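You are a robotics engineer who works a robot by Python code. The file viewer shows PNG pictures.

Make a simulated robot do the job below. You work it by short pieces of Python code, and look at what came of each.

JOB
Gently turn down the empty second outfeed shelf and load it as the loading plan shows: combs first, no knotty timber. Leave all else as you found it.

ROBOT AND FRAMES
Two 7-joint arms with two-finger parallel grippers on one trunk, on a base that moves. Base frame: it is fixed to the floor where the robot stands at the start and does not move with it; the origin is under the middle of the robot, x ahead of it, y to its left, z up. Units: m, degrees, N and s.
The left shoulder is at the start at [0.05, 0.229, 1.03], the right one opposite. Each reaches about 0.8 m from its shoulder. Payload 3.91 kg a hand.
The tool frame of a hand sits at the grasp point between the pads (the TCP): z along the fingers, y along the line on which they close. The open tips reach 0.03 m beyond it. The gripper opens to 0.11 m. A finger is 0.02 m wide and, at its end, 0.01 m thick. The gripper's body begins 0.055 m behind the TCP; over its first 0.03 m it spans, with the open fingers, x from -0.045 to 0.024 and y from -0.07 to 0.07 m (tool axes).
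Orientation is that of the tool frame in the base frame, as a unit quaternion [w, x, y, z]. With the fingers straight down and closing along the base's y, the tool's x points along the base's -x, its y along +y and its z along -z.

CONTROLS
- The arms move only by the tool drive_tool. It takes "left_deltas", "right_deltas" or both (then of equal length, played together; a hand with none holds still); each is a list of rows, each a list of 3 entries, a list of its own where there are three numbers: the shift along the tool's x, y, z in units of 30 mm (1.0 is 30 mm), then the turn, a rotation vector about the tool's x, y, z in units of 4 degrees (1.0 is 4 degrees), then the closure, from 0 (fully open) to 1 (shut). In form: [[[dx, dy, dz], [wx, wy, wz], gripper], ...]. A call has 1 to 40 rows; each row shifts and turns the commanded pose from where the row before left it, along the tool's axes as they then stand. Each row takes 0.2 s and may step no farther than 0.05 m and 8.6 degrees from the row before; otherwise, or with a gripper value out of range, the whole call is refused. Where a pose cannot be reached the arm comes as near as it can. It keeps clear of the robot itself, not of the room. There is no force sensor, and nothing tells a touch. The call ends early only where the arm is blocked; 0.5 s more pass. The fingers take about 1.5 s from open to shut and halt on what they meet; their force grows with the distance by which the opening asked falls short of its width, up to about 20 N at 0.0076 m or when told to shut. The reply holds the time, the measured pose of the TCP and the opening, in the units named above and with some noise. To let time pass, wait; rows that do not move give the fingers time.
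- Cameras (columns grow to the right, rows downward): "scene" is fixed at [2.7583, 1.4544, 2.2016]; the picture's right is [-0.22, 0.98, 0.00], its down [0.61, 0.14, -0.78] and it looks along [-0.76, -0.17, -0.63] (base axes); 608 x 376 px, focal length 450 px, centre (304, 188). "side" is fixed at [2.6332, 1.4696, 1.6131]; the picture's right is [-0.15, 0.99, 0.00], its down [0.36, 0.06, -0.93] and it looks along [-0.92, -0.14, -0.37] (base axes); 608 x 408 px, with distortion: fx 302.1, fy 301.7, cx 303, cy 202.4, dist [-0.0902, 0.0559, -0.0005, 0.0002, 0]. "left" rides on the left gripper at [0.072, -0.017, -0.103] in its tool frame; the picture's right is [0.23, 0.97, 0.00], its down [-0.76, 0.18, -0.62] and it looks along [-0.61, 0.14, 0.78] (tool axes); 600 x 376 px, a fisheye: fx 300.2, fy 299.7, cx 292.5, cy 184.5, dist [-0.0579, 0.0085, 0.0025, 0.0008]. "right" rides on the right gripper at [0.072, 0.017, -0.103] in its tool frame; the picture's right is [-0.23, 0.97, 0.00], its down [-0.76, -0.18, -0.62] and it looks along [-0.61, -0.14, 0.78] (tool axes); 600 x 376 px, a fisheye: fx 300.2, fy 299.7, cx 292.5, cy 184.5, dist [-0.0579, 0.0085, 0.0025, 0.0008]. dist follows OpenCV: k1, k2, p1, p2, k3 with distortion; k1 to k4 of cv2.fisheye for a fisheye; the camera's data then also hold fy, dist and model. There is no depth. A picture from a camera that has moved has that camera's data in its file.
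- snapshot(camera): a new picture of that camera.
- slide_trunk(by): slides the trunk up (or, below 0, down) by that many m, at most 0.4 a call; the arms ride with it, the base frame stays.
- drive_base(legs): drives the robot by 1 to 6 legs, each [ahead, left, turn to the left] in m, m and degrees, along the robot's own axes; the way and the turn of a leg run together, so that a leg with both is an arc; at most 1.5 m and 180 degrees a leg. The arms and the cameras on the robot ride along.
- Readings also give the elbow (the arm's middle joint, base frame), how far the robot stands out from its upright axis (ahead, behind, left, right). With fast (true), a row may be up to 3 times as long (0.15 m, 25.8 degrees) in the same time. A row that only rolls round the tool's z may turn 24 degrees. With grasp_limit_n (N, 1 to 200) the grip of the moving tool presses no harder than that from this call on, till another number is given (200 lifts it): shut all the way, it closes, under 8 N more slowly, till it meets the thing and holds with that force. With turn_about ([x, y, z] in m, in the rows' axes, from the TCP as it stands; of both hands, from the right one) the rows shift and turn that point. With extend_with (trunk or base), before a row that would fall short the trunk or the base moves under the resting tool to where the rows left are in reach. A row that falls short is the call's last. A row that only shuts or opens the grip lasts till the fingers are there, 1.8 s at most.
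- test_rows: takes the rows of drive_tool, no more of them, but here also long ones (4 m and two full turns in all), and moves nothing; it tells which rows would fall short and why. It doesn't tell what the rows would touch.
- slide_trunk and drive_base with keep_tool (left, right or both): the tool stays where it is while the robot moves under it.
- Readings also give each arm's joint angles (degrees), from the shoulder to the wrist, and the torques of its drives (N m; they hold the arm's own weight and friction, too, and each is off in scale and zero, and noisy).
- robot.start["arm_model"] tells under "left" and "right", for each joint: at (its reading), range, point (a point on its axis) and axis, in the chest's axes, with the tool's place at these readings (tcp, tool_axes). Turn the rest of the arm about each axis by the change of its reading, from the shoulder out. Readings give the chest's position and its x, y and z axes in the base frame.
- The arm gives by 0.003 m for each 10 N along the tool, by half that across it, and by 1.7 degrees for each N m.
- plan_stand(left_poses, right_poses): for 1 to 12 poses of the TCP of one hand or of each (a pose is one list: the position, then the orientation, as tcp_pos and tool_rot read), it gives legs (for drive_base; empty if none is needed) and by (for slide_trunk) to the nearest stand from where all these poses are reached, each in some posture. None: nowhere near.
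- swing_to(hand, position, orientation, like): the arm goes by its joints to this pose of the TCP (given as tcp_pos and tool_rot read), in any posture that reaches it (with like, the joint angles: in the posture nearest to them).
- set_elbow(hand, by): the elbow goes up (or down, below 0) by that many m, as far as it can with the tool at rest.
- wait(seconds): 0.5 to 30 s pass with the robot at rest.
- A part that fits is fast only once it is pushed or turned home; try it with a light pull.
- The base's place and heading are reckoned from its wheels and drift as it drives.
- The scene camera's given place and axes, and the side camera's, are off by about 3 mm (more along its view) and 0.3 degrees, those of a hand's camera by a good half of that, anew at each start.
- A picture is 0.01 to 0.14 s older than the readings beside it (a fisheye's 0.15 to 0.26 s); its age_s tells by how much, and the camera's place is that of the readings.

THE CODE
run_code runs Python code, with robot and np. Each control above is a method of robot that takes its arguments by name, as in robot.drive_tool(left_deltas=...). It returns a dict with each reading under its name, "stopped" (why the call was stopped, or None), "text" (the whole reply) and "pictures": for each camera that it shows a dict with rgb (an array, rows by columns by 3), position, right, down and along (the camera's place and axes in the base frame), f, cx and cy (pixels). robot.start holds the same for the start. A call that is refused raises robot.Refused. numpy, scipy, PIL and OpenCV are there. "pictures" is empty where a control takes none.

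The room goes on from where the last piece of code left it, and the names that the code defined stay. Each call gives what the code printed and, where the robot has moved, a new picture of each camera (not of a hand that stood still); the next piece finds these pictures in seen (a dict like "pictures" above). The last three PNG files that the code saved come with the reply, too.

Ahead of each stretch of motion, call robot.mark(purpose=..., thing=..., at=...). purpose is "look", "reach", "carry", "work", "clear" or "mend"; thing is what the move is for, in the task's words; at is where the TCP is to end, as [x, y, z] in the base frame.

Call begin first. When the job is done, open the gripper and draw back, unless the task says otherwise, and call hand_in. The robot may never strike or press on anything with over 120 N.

Request:
begin()

```text
The code runs in /workdir/runs/start0.
clock: 0.0
left_tcp_pos: [0.4044, 0.1019, 1.2299]
left_tool_rot: [0.001, 0.0, 1.0, -0.001]
left_grip_width: 0.11
left_joint angles: [145.9, 16.2, -105.5, 62.9, -41.8, 115.2, -129.6]
left_joint torques: [9.61, 0.12, 3.6, -3.32, 0.07, 0.01, 0.04]
left_elbow: [0.2243, 0.2959, 1.2793]
right_tcp_pos: [0.3798, -0.1713, 1.1478]
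right_tool_rot: [0.0, 0.0, 1.0, 0.0]
right_grip_width: 0.1101
right_joint angles: [131.0, 37.4, -87.0, 91.3, -54.1, 115.2, -116.9]
right_joint torques: [6.85, -2.22, 3.53, -3.92, 0.07, -0.02, -0.06]
right_elbow: [0.2472, -0.404, 1.1977]
trunk travel left (down, up): [-0.25, 0.253]
robot x, y, heading: [0.0003, -0.002, 0.2]
stands out: [0.452, 0.295, 0.368, 0.465]
chest position: [0.0001, 0.0014, 1.0301]
chest axes: [[1.0, 0.0, 0.0], [0.0, 1.0, 0.0], [0.0, 0.0, 1.0]]
at 0 s; pictures: scene, right, left, side
```

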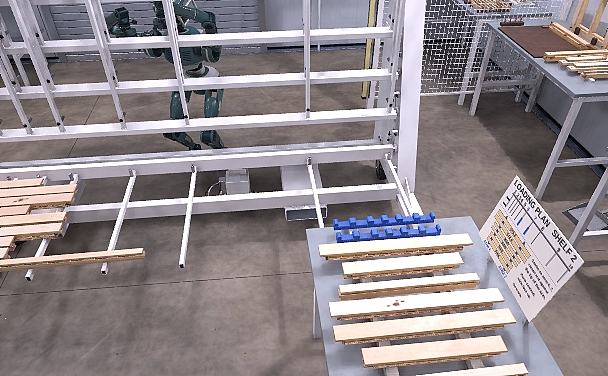

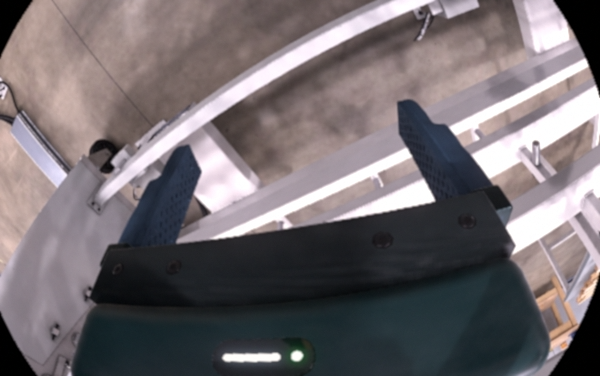

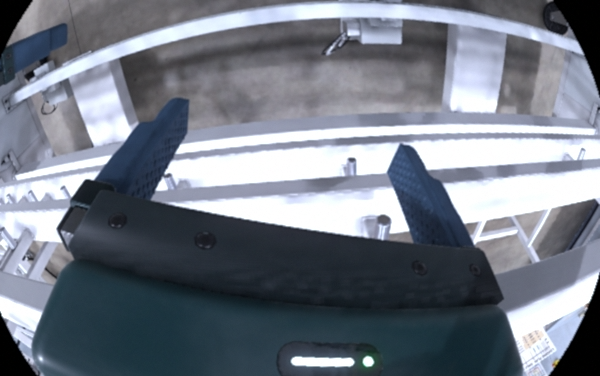

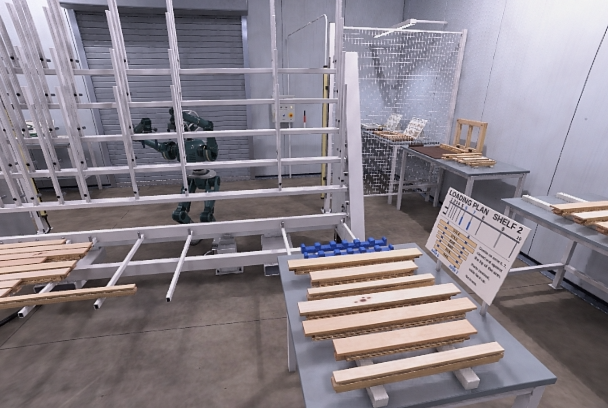

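```python
from PIL import Image
import cv2
print(robot.start.keys())
for k,v in robot.start.items():
    if k not in ('pictures',): print(k, v)
P=robot.start['pictures']
for k in P: print(k,{a:b for a,b in P[k].items() if a!='rgb'})
def up(img,box,s,name):
    im=Image.fromarray(img).crop(box)
    im=im.resize((int(im.width*s),int(im.height*s)),Image.LANCZOS); im.save(name)
up(P['scene']['rgb'],(0,0,608,376),2.6,'a.png')
up(P['side']['rgb'],(0,0,608,408),2.6,'b.png')
up(P['scene']['rgb'],(470,165,600,330),7,'c.png')
```

```text
dict_keys(['stopped', 'text', 'clock', 'left_tcp_pos', 'left_tool_rot', 'left_grip_width', 'left_joint angles', 'left_joint torques', 'left_elbow', 'right_tcp_pos', 'right_tool_rot', 'right_grip_width', 'right_joint angles', 'right_joint torques', 'right_elbow', 'trunk travel left (down, up)', 'robot x, y, heading', 'stands out', 'chest position', 'chest axes', 'pictures', 'arm_model'])
stopped None
text clock: 0.0
left_tcp_pos: [0.4044, 0.1019, 1.2299]
left_tool_rot: [0.001, 0.0, 1.0, -0.001]
left_grip_width: 0.11
left_joint angles: [145.9, 16.2, -105.5, 62.9, -41.8, 115.2, -129.6]
left_joint torques: [9.61, 0.12, 3.6, -3.32, 0.07, 0.01, 0.04]
left_elbow: [0.2243, 0.2959, 1.2793]
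right_tcp_pos: [0.3798, -0.1713, 1.1478]
right_tool_rot: [0.0, 0.0, 1.0, 0.0]
right_grip_width: 0.1101
right_joint angles: [131.0, 37.4, -87.0, 91.3, -54.1, 115.2, -116.9]
right_joint torques: [6.85, -2.22, 3.53, -3.92, 0.07, -0.02, -0.06]
right_elbow: [0.2472, -0.404, 1.1977]
trunk travel left (down, up): [-0.25, 0.253]
robot x, y, heading: [0.0003, -0.002, 0.2]
stands out: [0.452, 0.295, 0.368, 0.465]
chest position: [0.0001, 0.0014, 1.0301]
chest axes: [[1.0, 0.0, 0.0], [0.0, 1.0, 0.0], [0.0, 0.0, 1.0]]
clock 0.0
left_tcp_pos [0.4044, 0.1019, 1.2299]
left_tool_rot [0.001, 0.0, 1.0, -0.001]
left_grip_width 0.11
left_joint angles [145.9, 16.2, -105.5, 62.9, -41.8, 115.2, -129.6]
left_joint torques [9.61, 0.12, 3.6, -3.32, 0.07, 0.01, 0.04]
left_elbow [0.2243, 0.2959, 1.2793]
right_tcp_pos [0.3798, -0.1713, 1.1478]
right_tool_rot [0.0, 0.0, 1.0, 0.0]
right_grip_width 0.1101
right_joint angles [131.0, 37.4, -87.0, 91.3, -54.1, 115.2, -116.9]
right_joint torques [6.85, -2.22, 3.53, -3.92, 0.07, -0.02, -0.06]
right_elbow [0.2472, -0.404, 1.1977]
trunk travel left (down, up) [-0.25, 0.253]
robot x, y, heading [0.0003, -0.002, 0.2]
stands out [0.452, 0.295, 0.368, 0.465]
chest position [0.0001, 0.0014, 1.0301]
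chest axes [[1.0, 0.0, 0.0], [0.0, 1.0, 0.0], [0.0, 0.0, 1.0]]
arm_model {'left': {'at': [145.88, 16.21, -105.54, 62.87, -41.8, 115.16, -129.65], 'range': [[-66.0, 170.0], [-23.0, 147.0], [-147.0, 147.0], [2.0, 144.0], [-164.0, 164.0], [-115.0, 115.0], [-172.0, 172.0]], 'point': [[0.05, 0.1646, 0.0], [0.05, 0.229, 0.0], [0.1001, 0.255, 0.0739], [0.2244, 0.297, 0.2479], [0.2861, 0.2436, 0.3023], [0.4038, 0.1016, 0.3894], [0.4039, 0.1016, 0.3344]], 'axis': [[0.0, -1.0, 0.0], [-0.8278, 0.0, 0.561], [-0.5387, -0.2791, -0.7949], [0.7556, 0.2573, -0.6024], [-0.5773, 0.696, -0.4269], [0.7695, 0.6386, 0.0005], [-0.0016, 0.0011, 1.0]], 'slides': [False, False, False, False, False, False, False], 'tcp': [0.4041, 0.1014, 0.1994], 'tool_axes': [[-1.0, -0.0007, -0.0016], [-0.0007, 1.0, -0.0011], [0.0016, -0.0011, -1.0]]}, 'right': {'at': [130.95, 37.36, -86.97, 91.28, -54.11, 115.16, -116.93], 'range': [[-66.0, 170.0], [-23.0, 147.0], [-147.0, 147.0], [2.0, 144.0], [-164.0, 164.0], [-115.0, 115.0], [-172.0, 172.0]], 'point': [[0.05, -0.1646, 0.0], [0.05, -0.229, 0.0], [0.1058, -0.2854, 0.0484], [0.2446, -0.4013, 0.1702], [0.2961, -0.3356, 0.2217], [0.3796, -0.1709, 0.3085], [0.3796, -0.1709, 0.2535]], 'axis': [[0.0, -1.0, 0.0], [0.6554, 0.0, -0.7553], [0.6003, -0.6069, 0.5209], [-0.6788, -0.0421, 0.7332], [0.4095, 0.807, 0.4254], [-0.8918, 0.4525, 0.0], [0.0002, 0.0002, -1.0]], 'slides': [False, False, False, False, False, False, False], 'tcp': [0.3796, -0.1709, 0.1185], 'tool_axes': [[-1.0, -0.0004, -0.0002], [-0.0004, 1.0, 0.0002], [0.0002, 0.0002, -1.0]]}}
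scene {'position': array([2.7583, 1.4544, 2.2016]), 'right': array([-0.2159,  0.9764,  0.    ]), 'down': array([ 0.6128,  0.1355, -0.7785]), 'along': array([-0.7602, -0.1681, -0.6276]), 'f': 450.1, 'cx': 304.0, 'cy': 188.0, 'age_s': 0.04}
right {'position': array([ 0.3063, -0.1531,  1.2529]), 'right': array([2.255e-01, 9.742e-01, 7.000e-04]), 'down': array([ 0.7621, -0.1768,  0.6229]), 'along': array([ 0.6069, -0.14  , -0.7824]), 'f': 300.2, 'cx': 292.5, 'cy': 184.5, 'fy': 299.7, 'dist': array([-0.0579,  0.0085,  0.0025,  0.0008]), 'model': 'fisheye', 'age_s': 0.214}
left {'position': array([0.331 , 0.085 , 1.3329]), 'right': array([-0.2277,  0.9737, -0.002 ]), 'down': array([0.7604, 0.1791, 0.6243]), 'along': array([ 0.6083,  0.1406, -0.7811]), 'f': 300.2, 'cx': 292.5, 'cy': 184.5, 'fy': 299.7, 'dist': array([-0.0579,  0.0085,  0.0025,  0.0008]), 'model': 'fisheye', 'age_s': 0.213}
side {'position': array([2.6332, 1.4696, 1.6131]), 'right': array([-0.1493,  0.9888,  0.    ]), 'down': array([ 0.3646,  0.0551, -0.9295]), 'along': array([-0.9191, -0.1388, -0.3687]), 'f': 302.1, 'cx': 303.0, 'cy': 202.4, 'fy': 301.7, 'dist': array([-0.0902,  0.0559, -0.0005,  0.0002,  0.    ]), 'model': 'radial', 'age_s': 0.043}
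at 0 s; pictures: a.png, b.png, c.png
```

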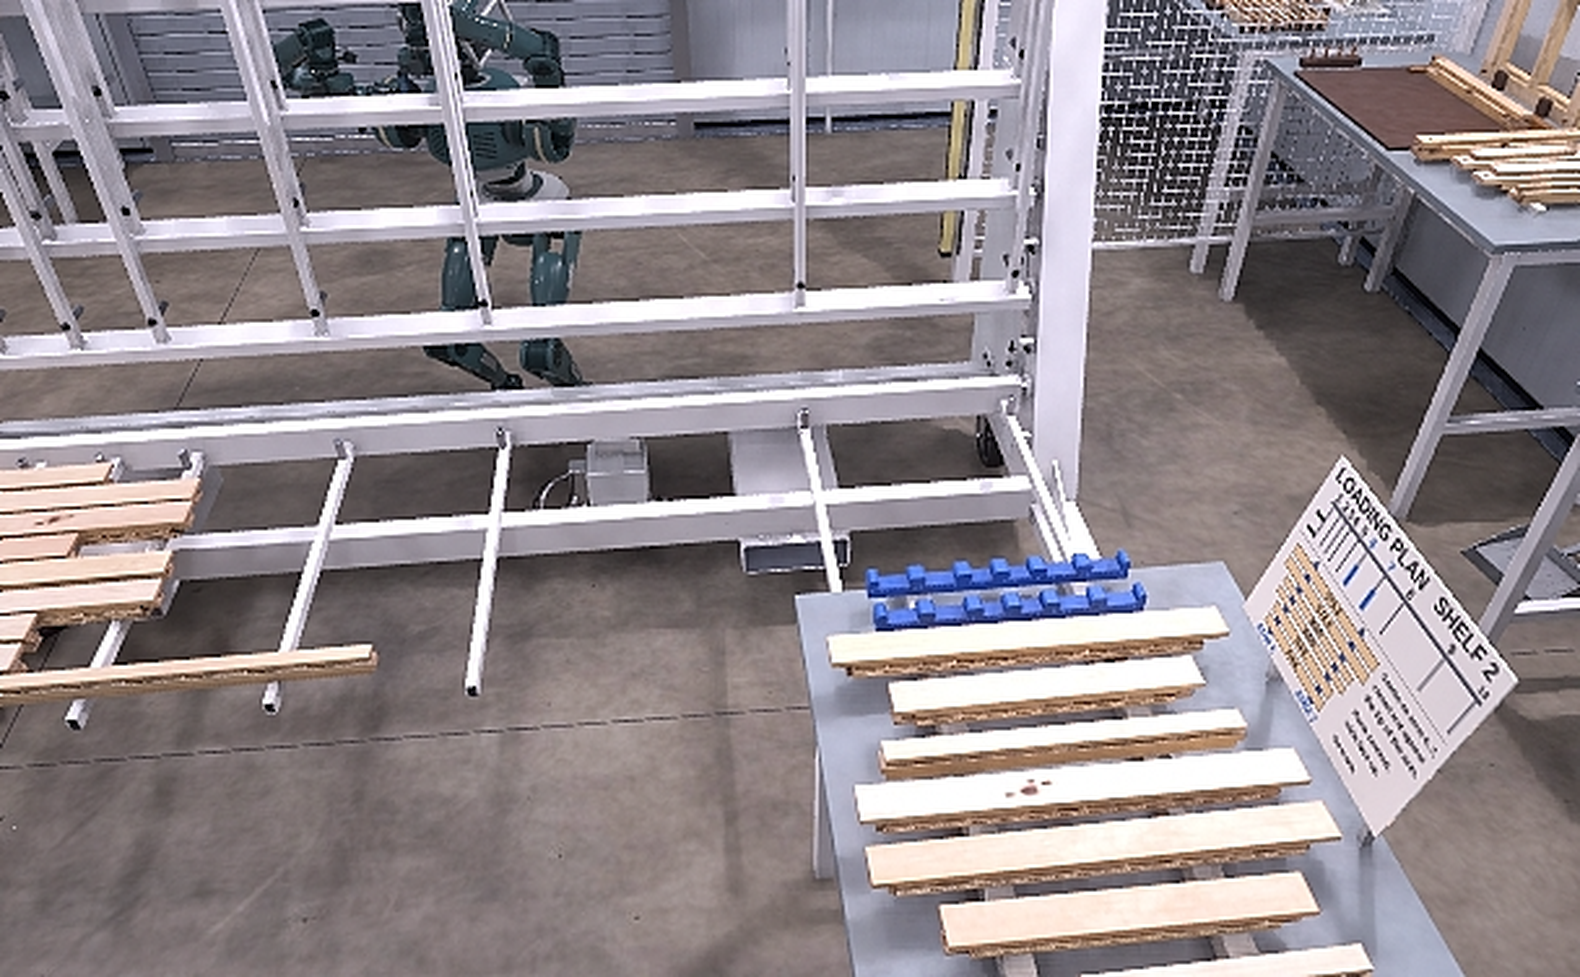

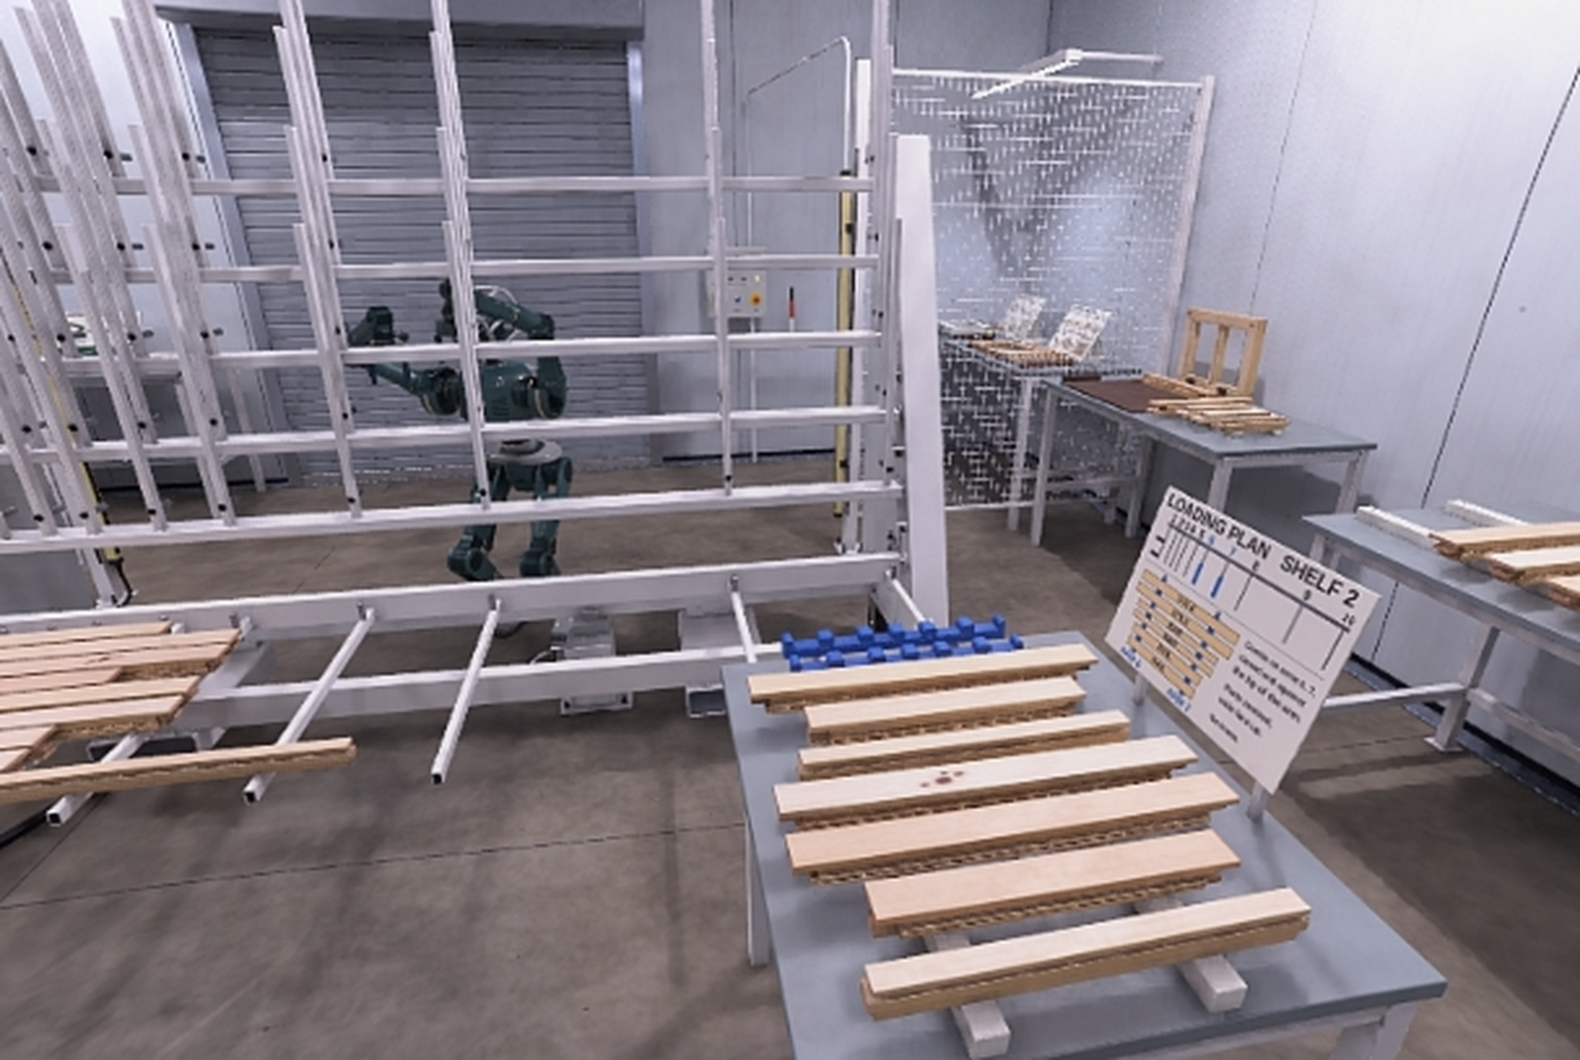

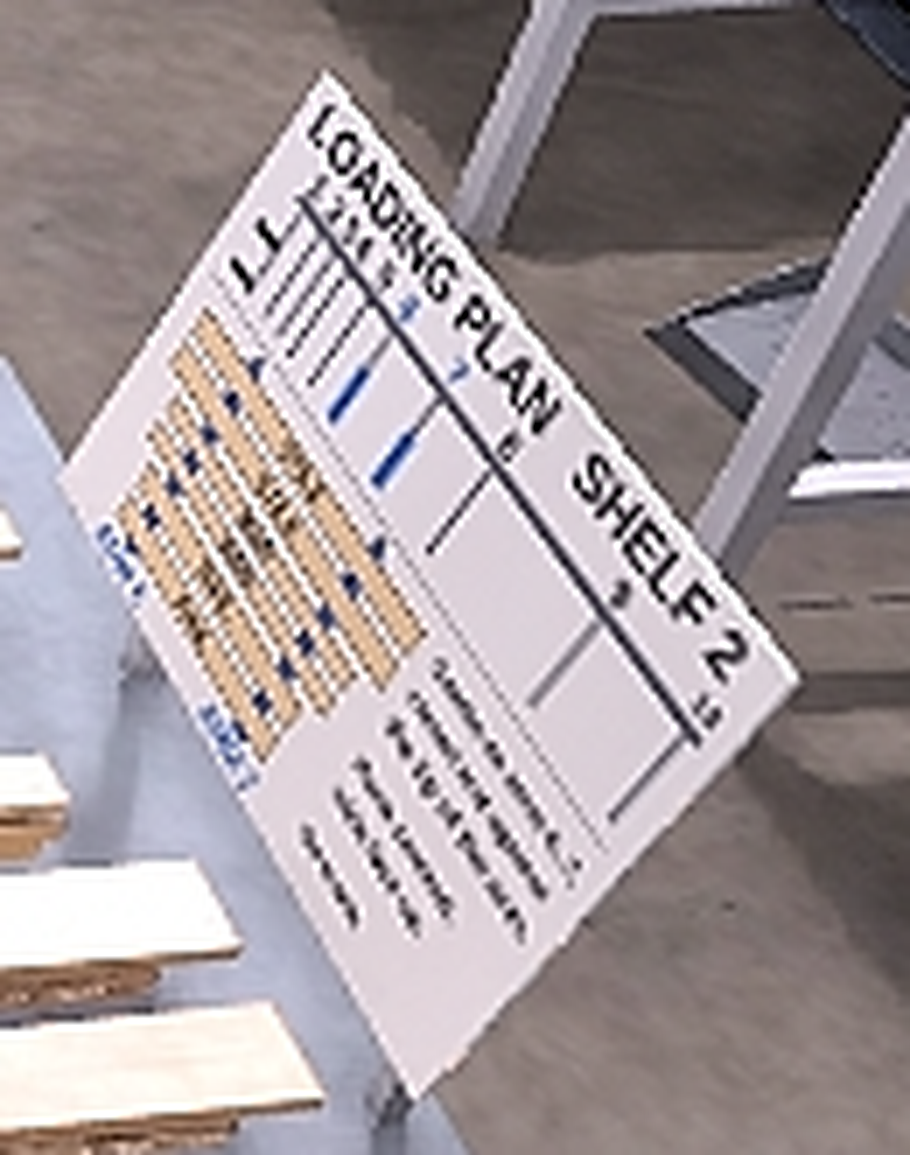

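```python
def snap(c):
    r=robot.snapshot(camera=c); return r['pictures'][c]
def avg(c,n=8):
    L=[snap(c) for i in range(n)]
    p=dict(L[-1]); p['rgb']=np.clip(np.mean([l['rgb'].astype(float) for l in L],0),0,255).astype(np.uint8); return p
S0=avg('scene',10); D0=avg('side',10)
def rect(img,q,W,H,name):
    M=cv2.getPerspectiveTransform(np.float32(q),np.float32([[0,0],[W,0],[W,H],[0,H]]))
    o=cv2.warpPerspective(img,M,(W,H),flags=cv2.INTER_LANCZOS4); Image.fromarray(o).save(name)
qs=[(470+326/7-.5,165+70/7-.5),(470+803/7-.5,165+682/7-.5),(470+415/7-.5,165+1100/7-.5),(470+60/7-.5,165+478/7-.5)]
rect(S0['rgb'],qs,1200,900,'a.png')
qd=[(1171/2.6-.5,485/2.6-.5),(1383/2.6-.5,593/2.6-.5),(1275/2.6-.5,794/2.6-.5),(1105/2.6-.5,640/2.6-.5)]
rect(D0['rgb'],qd,1200,900,'b.png')
up(D0['rgb'],(270,220,530,408),6,'c.png')
```

```text
at 0 s; pictures: a.png, b.png, c.png
```

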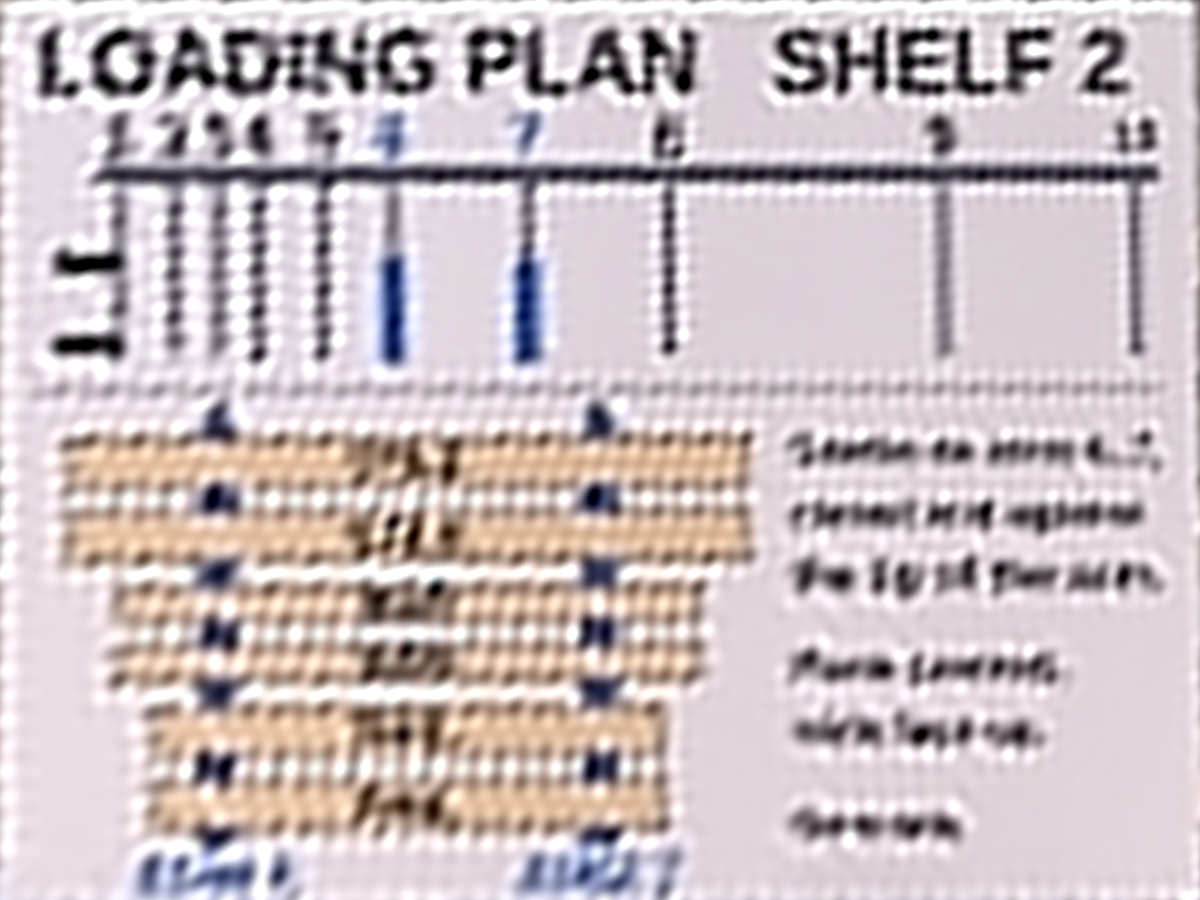

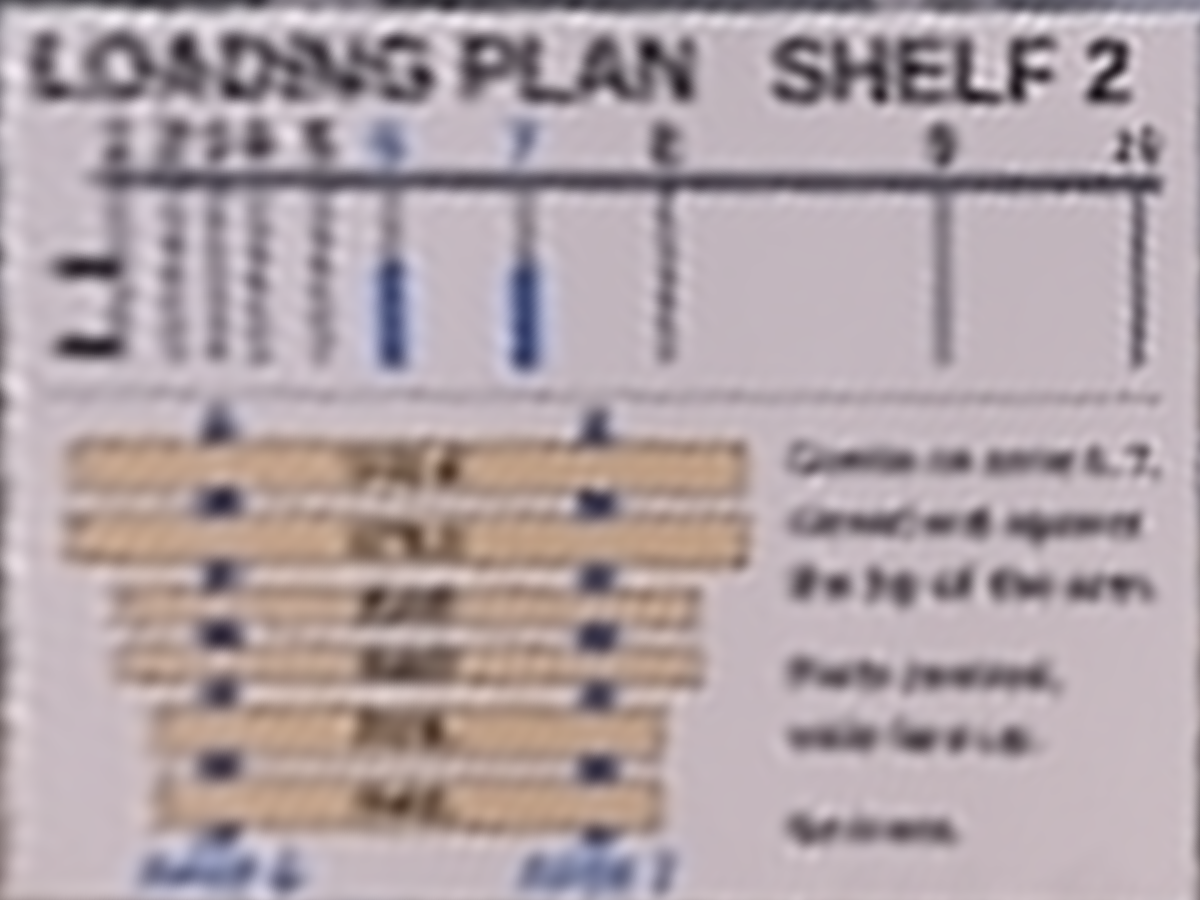

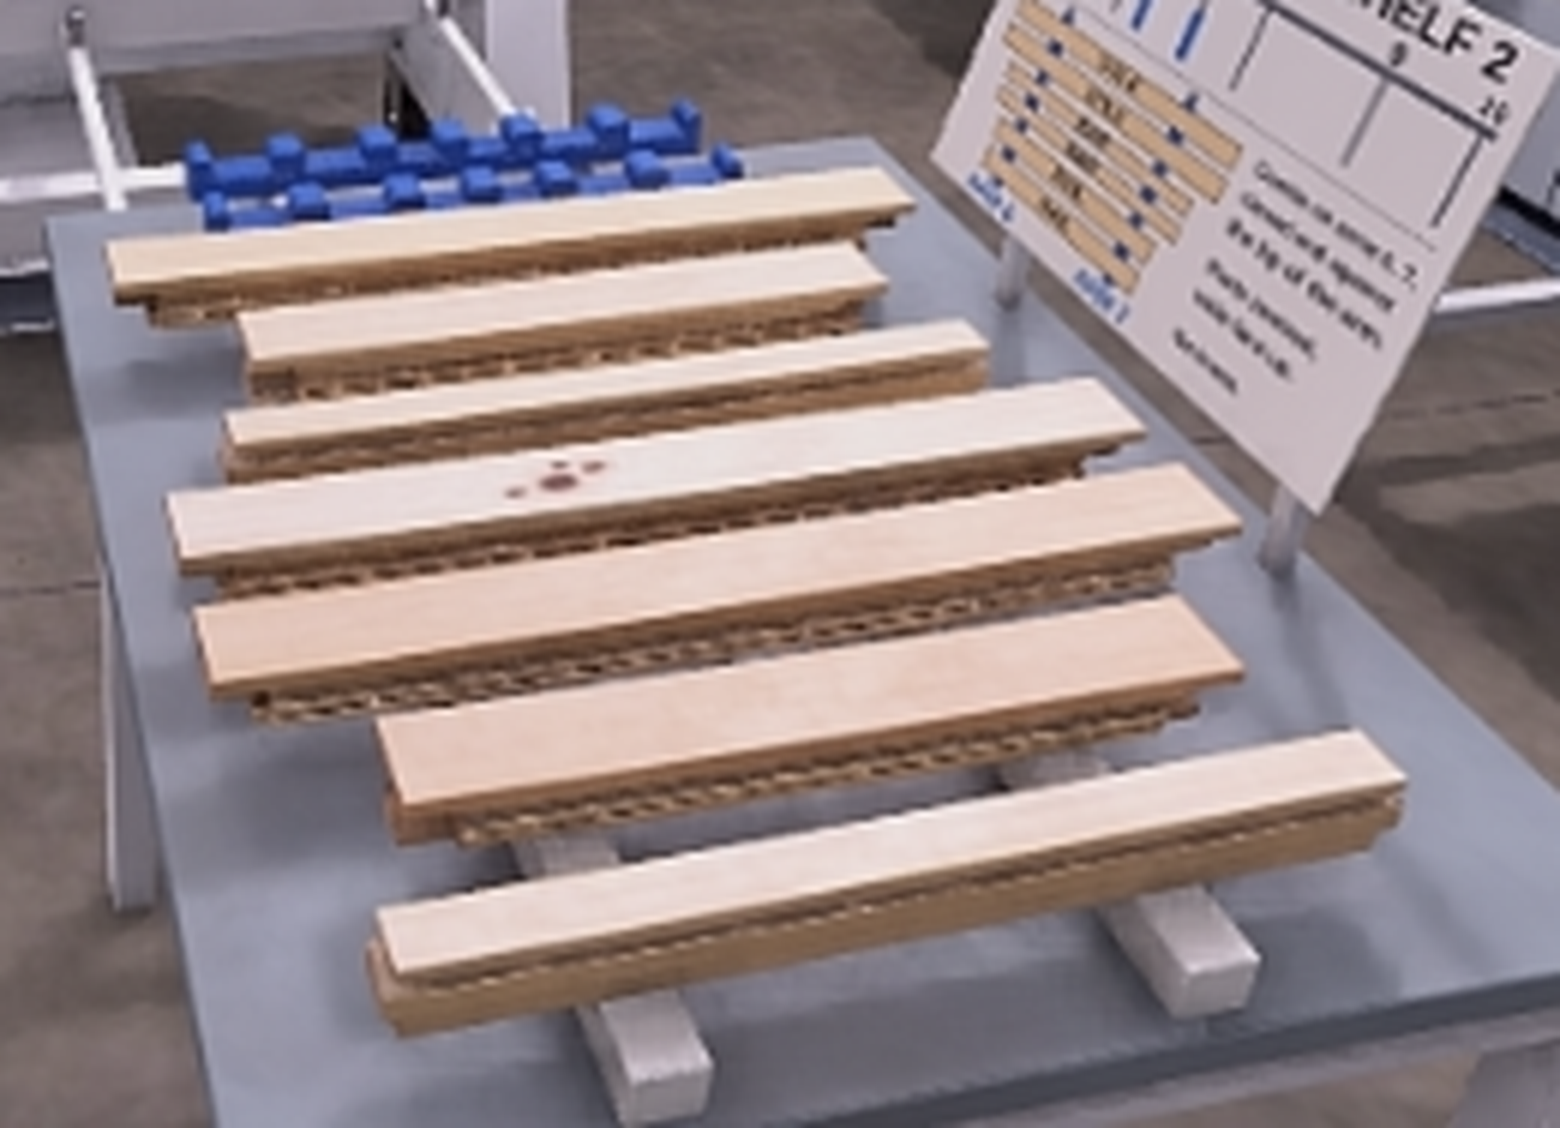

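```python
def ray(p,u,v):
    fy=p.get('fy',p['f']); K=np.array([[p['f'],0,p['cx']],[0,fy,p['cy']],[0,0,1.]])
    pt=np.array([[[u,v]]],float)
    if p.get('model')=='fisheye':
        xd=(u-p['cx'])/p['f']; yd=(v-p['cy'])/fy; td=np.hypot(xd,yd); t=td; k=p['dist']
        for i in range(30):
            f=t*(1+k[0]*t**2+k[1]*t**4+k[2]*t**6+k[3]*t**8)-td
            t-=f/(1+3*k[0]*t**2+5*k[1]*t**4+7*k[2]*t**6+9*k[3]*t**8)
        s=np.sin(t)/max(td,1e-9); c=np.array([xd*s,yd*s,np.cos(t)])
    elif 'dist' in p:
        x,y=cv2.undistortPointsIter(pt,K,np.array(p['dist'],float),None,None,(3,100,1e-9))[0,0]; c=np.array([x,y,1])
    else: c=np.array([(u-p['cx'])/p['f'],(v-p['cy'])/fy,1])
    d=c[0]*p['right']+c[1]*p['down']+c[2]*p['along']
    return np.array(p['position']),d/np.linalg.norm(d)
def proj(p,X):
    X=np.atleast_2d(np.array(X,float))-p['position']
    c=np.stack([X@p['right'],X@p['down'],X@p['along']],1); fy=p.get('fy',p['f'])
    if p.get('model')=='fisheye':
        r=np.hypot(c[:,0],c[:,1]); t=np.arctan2(r,c[:,2]); k=p['dist']
        td=t*(1+k[0]*t**2+k[1]*t**4+k[2]*t**6+k[3]*t**8); x=c[:,0]/np.maximum(r,1e-9)*td; y=c[:,1]/np.maximum(r,1e-9)*td
    else:
        x=c[:,0]/c[:,2]; y=c[:,1]/c[:,2]
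        if 'dist' in p:
            k1,k2,p1,p2,k3=p['dist']; r2=x*x+y*y; g=1+k1*r2+k2*r2**2+k3*r2**3
            x,y=x*g+2*p1*x*y+p2*(r2+2*x*x), y*g+p1*(r2+2*y*y)+2*p2*x*y
    return np.stack([p['cx']+p['f']*x,p['cy']+fy*y],1)
def onplane(p,u,v,ax,val):
    o,d=ray(p,u,v); return o+d*(val-o[ax])/d[ax]
def tri(*obs):
    A=np.zeros((3,3)); b=np.zeros(3); R=[]
    for p,u,v in obs:
        o,d=ray(p,u,v); M=np.eye(3)-np.outer(d,d); A+=M; b+=M@o; R.append((o,M))
    X=np.linalg.solve(A,b); return X, [round(float(np.linalg.norm(M@(X-o))),4) for o,M in R]
from PIL import ImageDraw
def grid(img,box,s,name,step=10,pts=None,lines=None,gamma=1.0):
    if gamma!=1: img=(255*(img/255.)**gamma).astype(np.uint8)
    im=Image.fromarray(img).crop(box); im=im.resize((int(im.width*s),int(im.height*s)),Image.BICUBIC)
    d=ImageDraw.Draw(im)
    f=lambda u,v:((u+.5-box[0])*s,(v+.5-box[1])*s)
    if step:
        for u in range(-(-box[0]//step)*step,box[2],step):
            x=f(u,0)[0]; d.line([(x,0),(x,8)],fill=(255,0,0)); d.text((x+2,8),str(u),fill=(255,255,0))
            for v in range(-(-box[1]//step)*step,box[3],step):
                y=f(0,v)[1]; d.ellipse([x-1,y-1,x+1,y+1],fill=(255,0,0))
        for v in range(-(-box[1]//step)*step,box[3],step):
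            y=f(0,v)[1]; d.line([(0,y),(8,y)],fill=(255,0,0)); d.text((10,y-5),str(v),fill=(255,255,0))
    if pts is not None:
        for u,v in pts:
            x,y=f(u,v); d.ellipse([x-3,y-3,x+3,y+3],outline=(0,255,0))
    if lines is not None:
        for L in lines: d.line([f(u,v) for u,v in L],fill=(0,255,0))
    im.save(name)
np.set_printoptions(precision=4,suppress=True,linewidth=160)
grid(S0['rgb'],(0,80,240,300),6,'a.png')
grid(D0['rgb'],(0,120,240,330),6,'b.png')
grid(D0['rgb'],(0,0,240,210),6,'c.png')
```

```text
at 0 s; pictures: a.png, b.png, c.png
```

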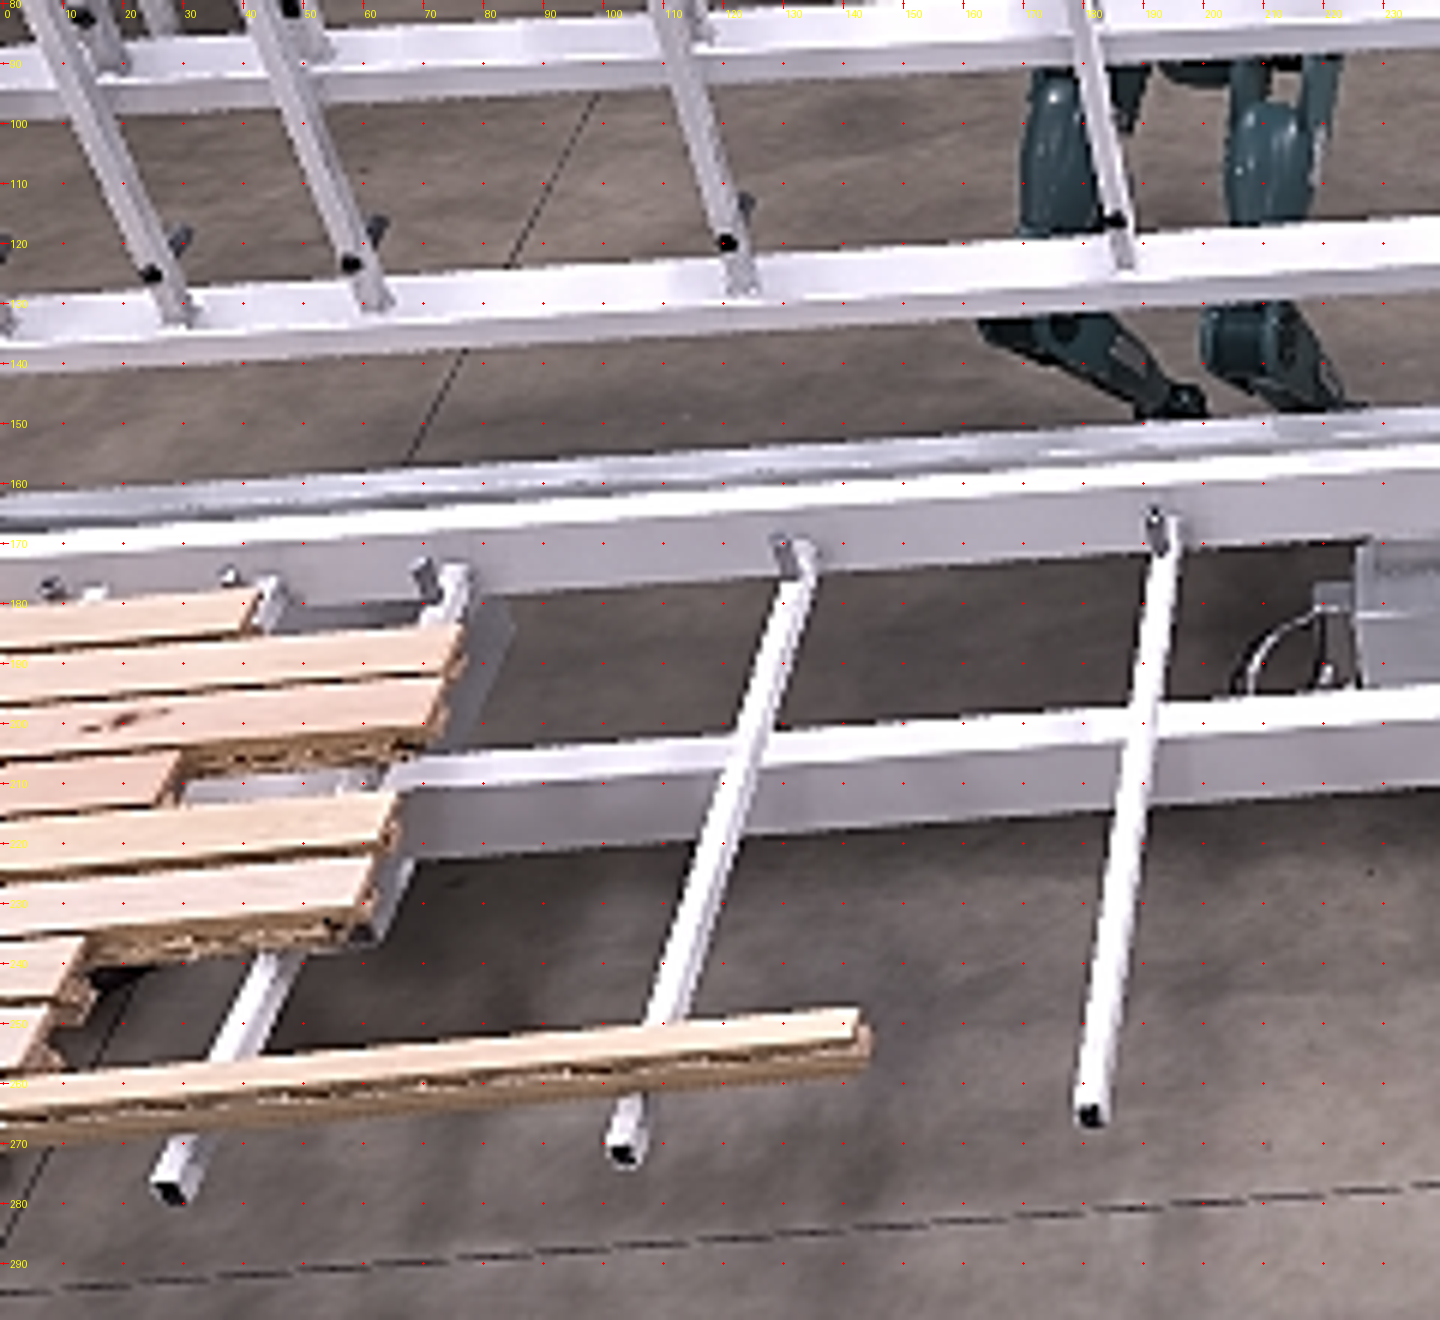

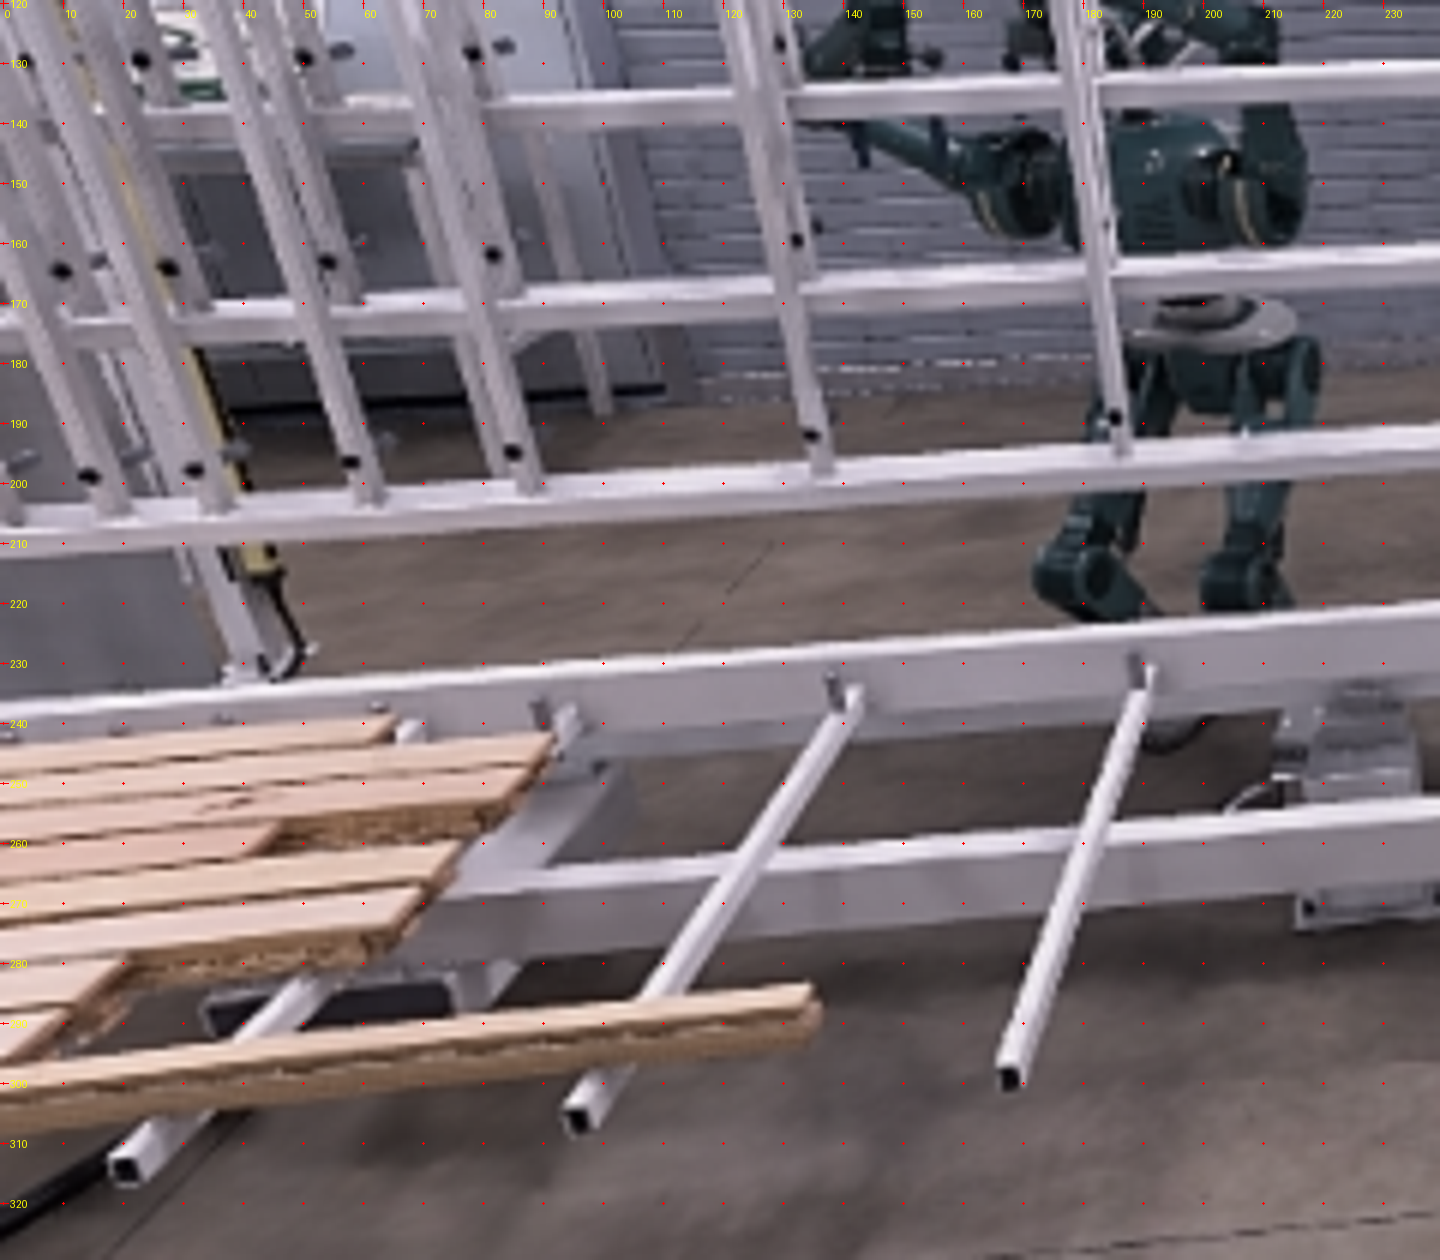

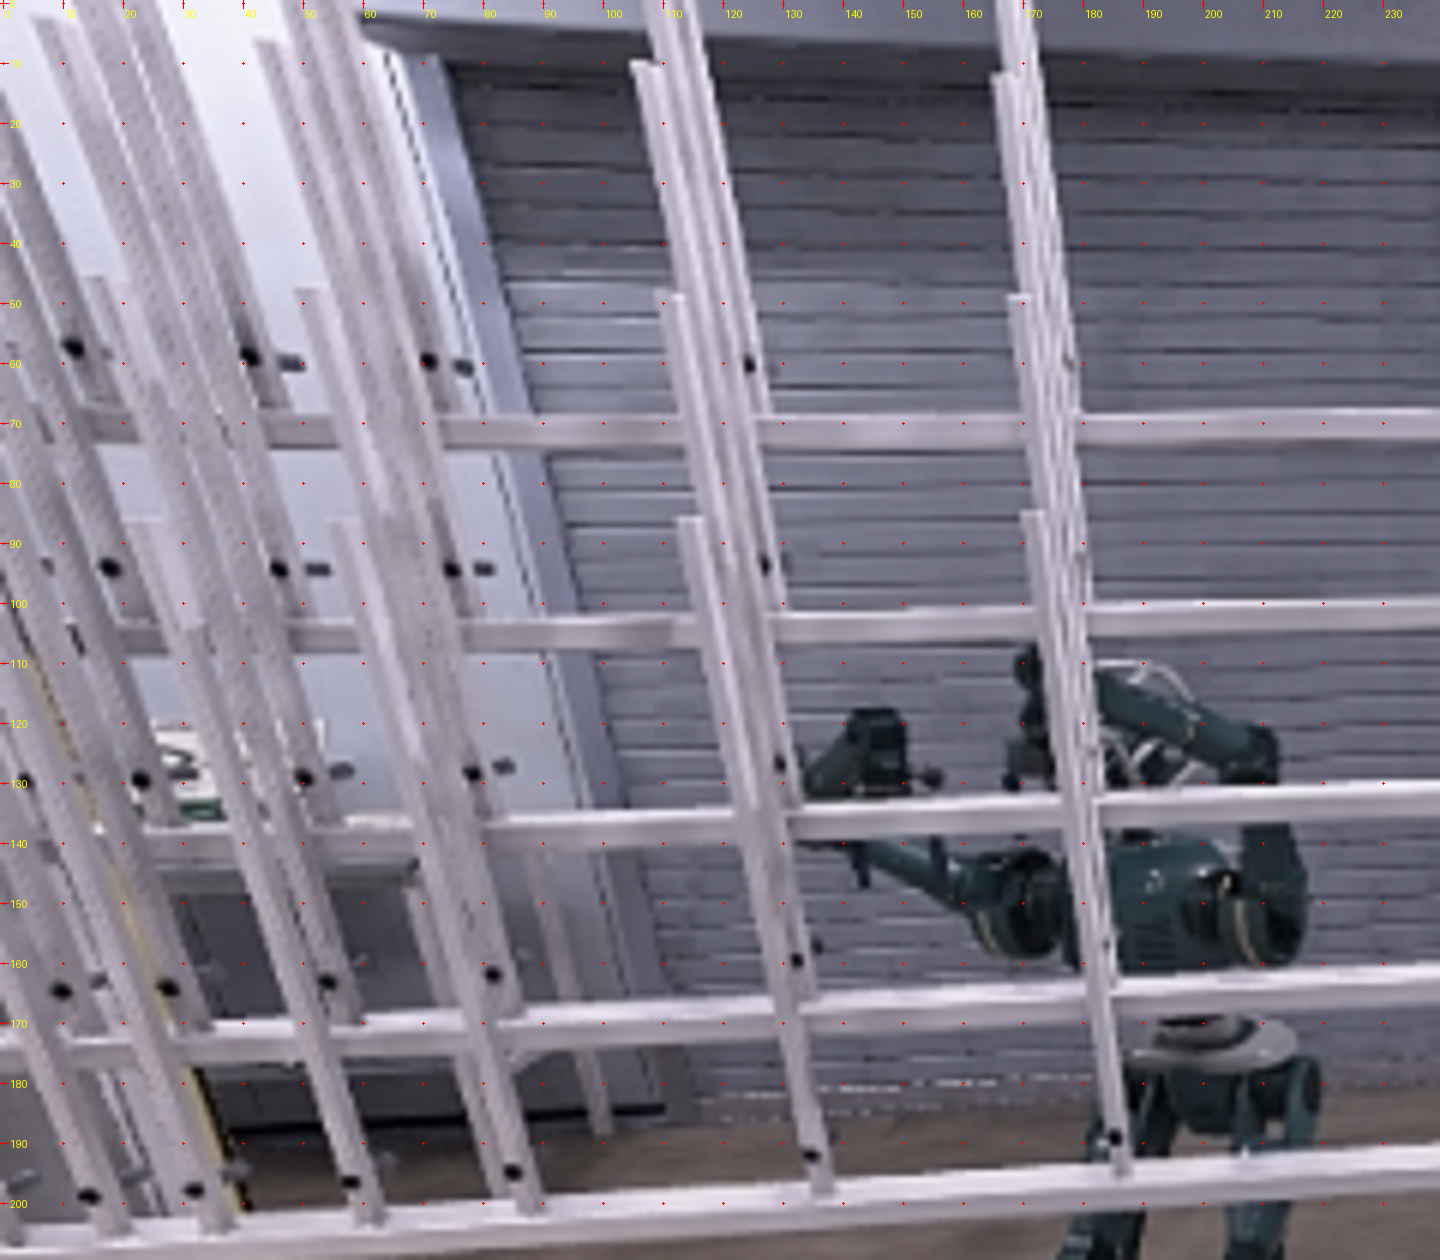

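```python
grid(S0['rgb'],(270,0,510,260),5.5,'a.png')
grid(D0['rgb'],(240,0,480,290),5,'b.png')
grid(S0['rgb'],(295,200,575,376),5.5,'c.png')
print('tip8',tri((S0,181.3,265.3),(D0,167.7,299)))
print('tip7',tri((S0,103.3,271.7),(D0,96,305.8)))
print('tip6',tri((S0,28,277.8),(D0,20.3,314.2)))
print('bolt8',tri((S0,185.3,116),(D0,185.2,189)))
print('bolt7',tri((S0,120.7,119.8),(D0,134.6,192)))
print('bolt6',tri((S0,58,123.3),(D0,85,194.8)))
print('bolt5',tri((S0,24.8,125.2),(D0,58,196.4)))
```

```text
tip8 (array([1.4543, 0.5495, 0.5309]), [0.005, 0.005])
tip7 (array([1.5777, 0.207 , 0.5376]), [0.0043, 0.0043])
tip6 (array([ 1.6944, -0.1106,  0.5462]), [0.0048, 0.0048])
bolt8 (array([0.6492, 0.2714, 0.8749]), [0.0051, 0.0051])
bolt7 (array([ 0.7773, -0.0699,  0.8788]), [0.0052, 0.0052])
bolt6 (array([ 0.8941, -0.3932,  0.8817]), [0.0048, 0.0048])
bolt5 (array([ 0.9525, -0.5634,  0.8813]), [0.0046, 0.0046])
at 0 s; pictures: a.png, b.png, c.png
```

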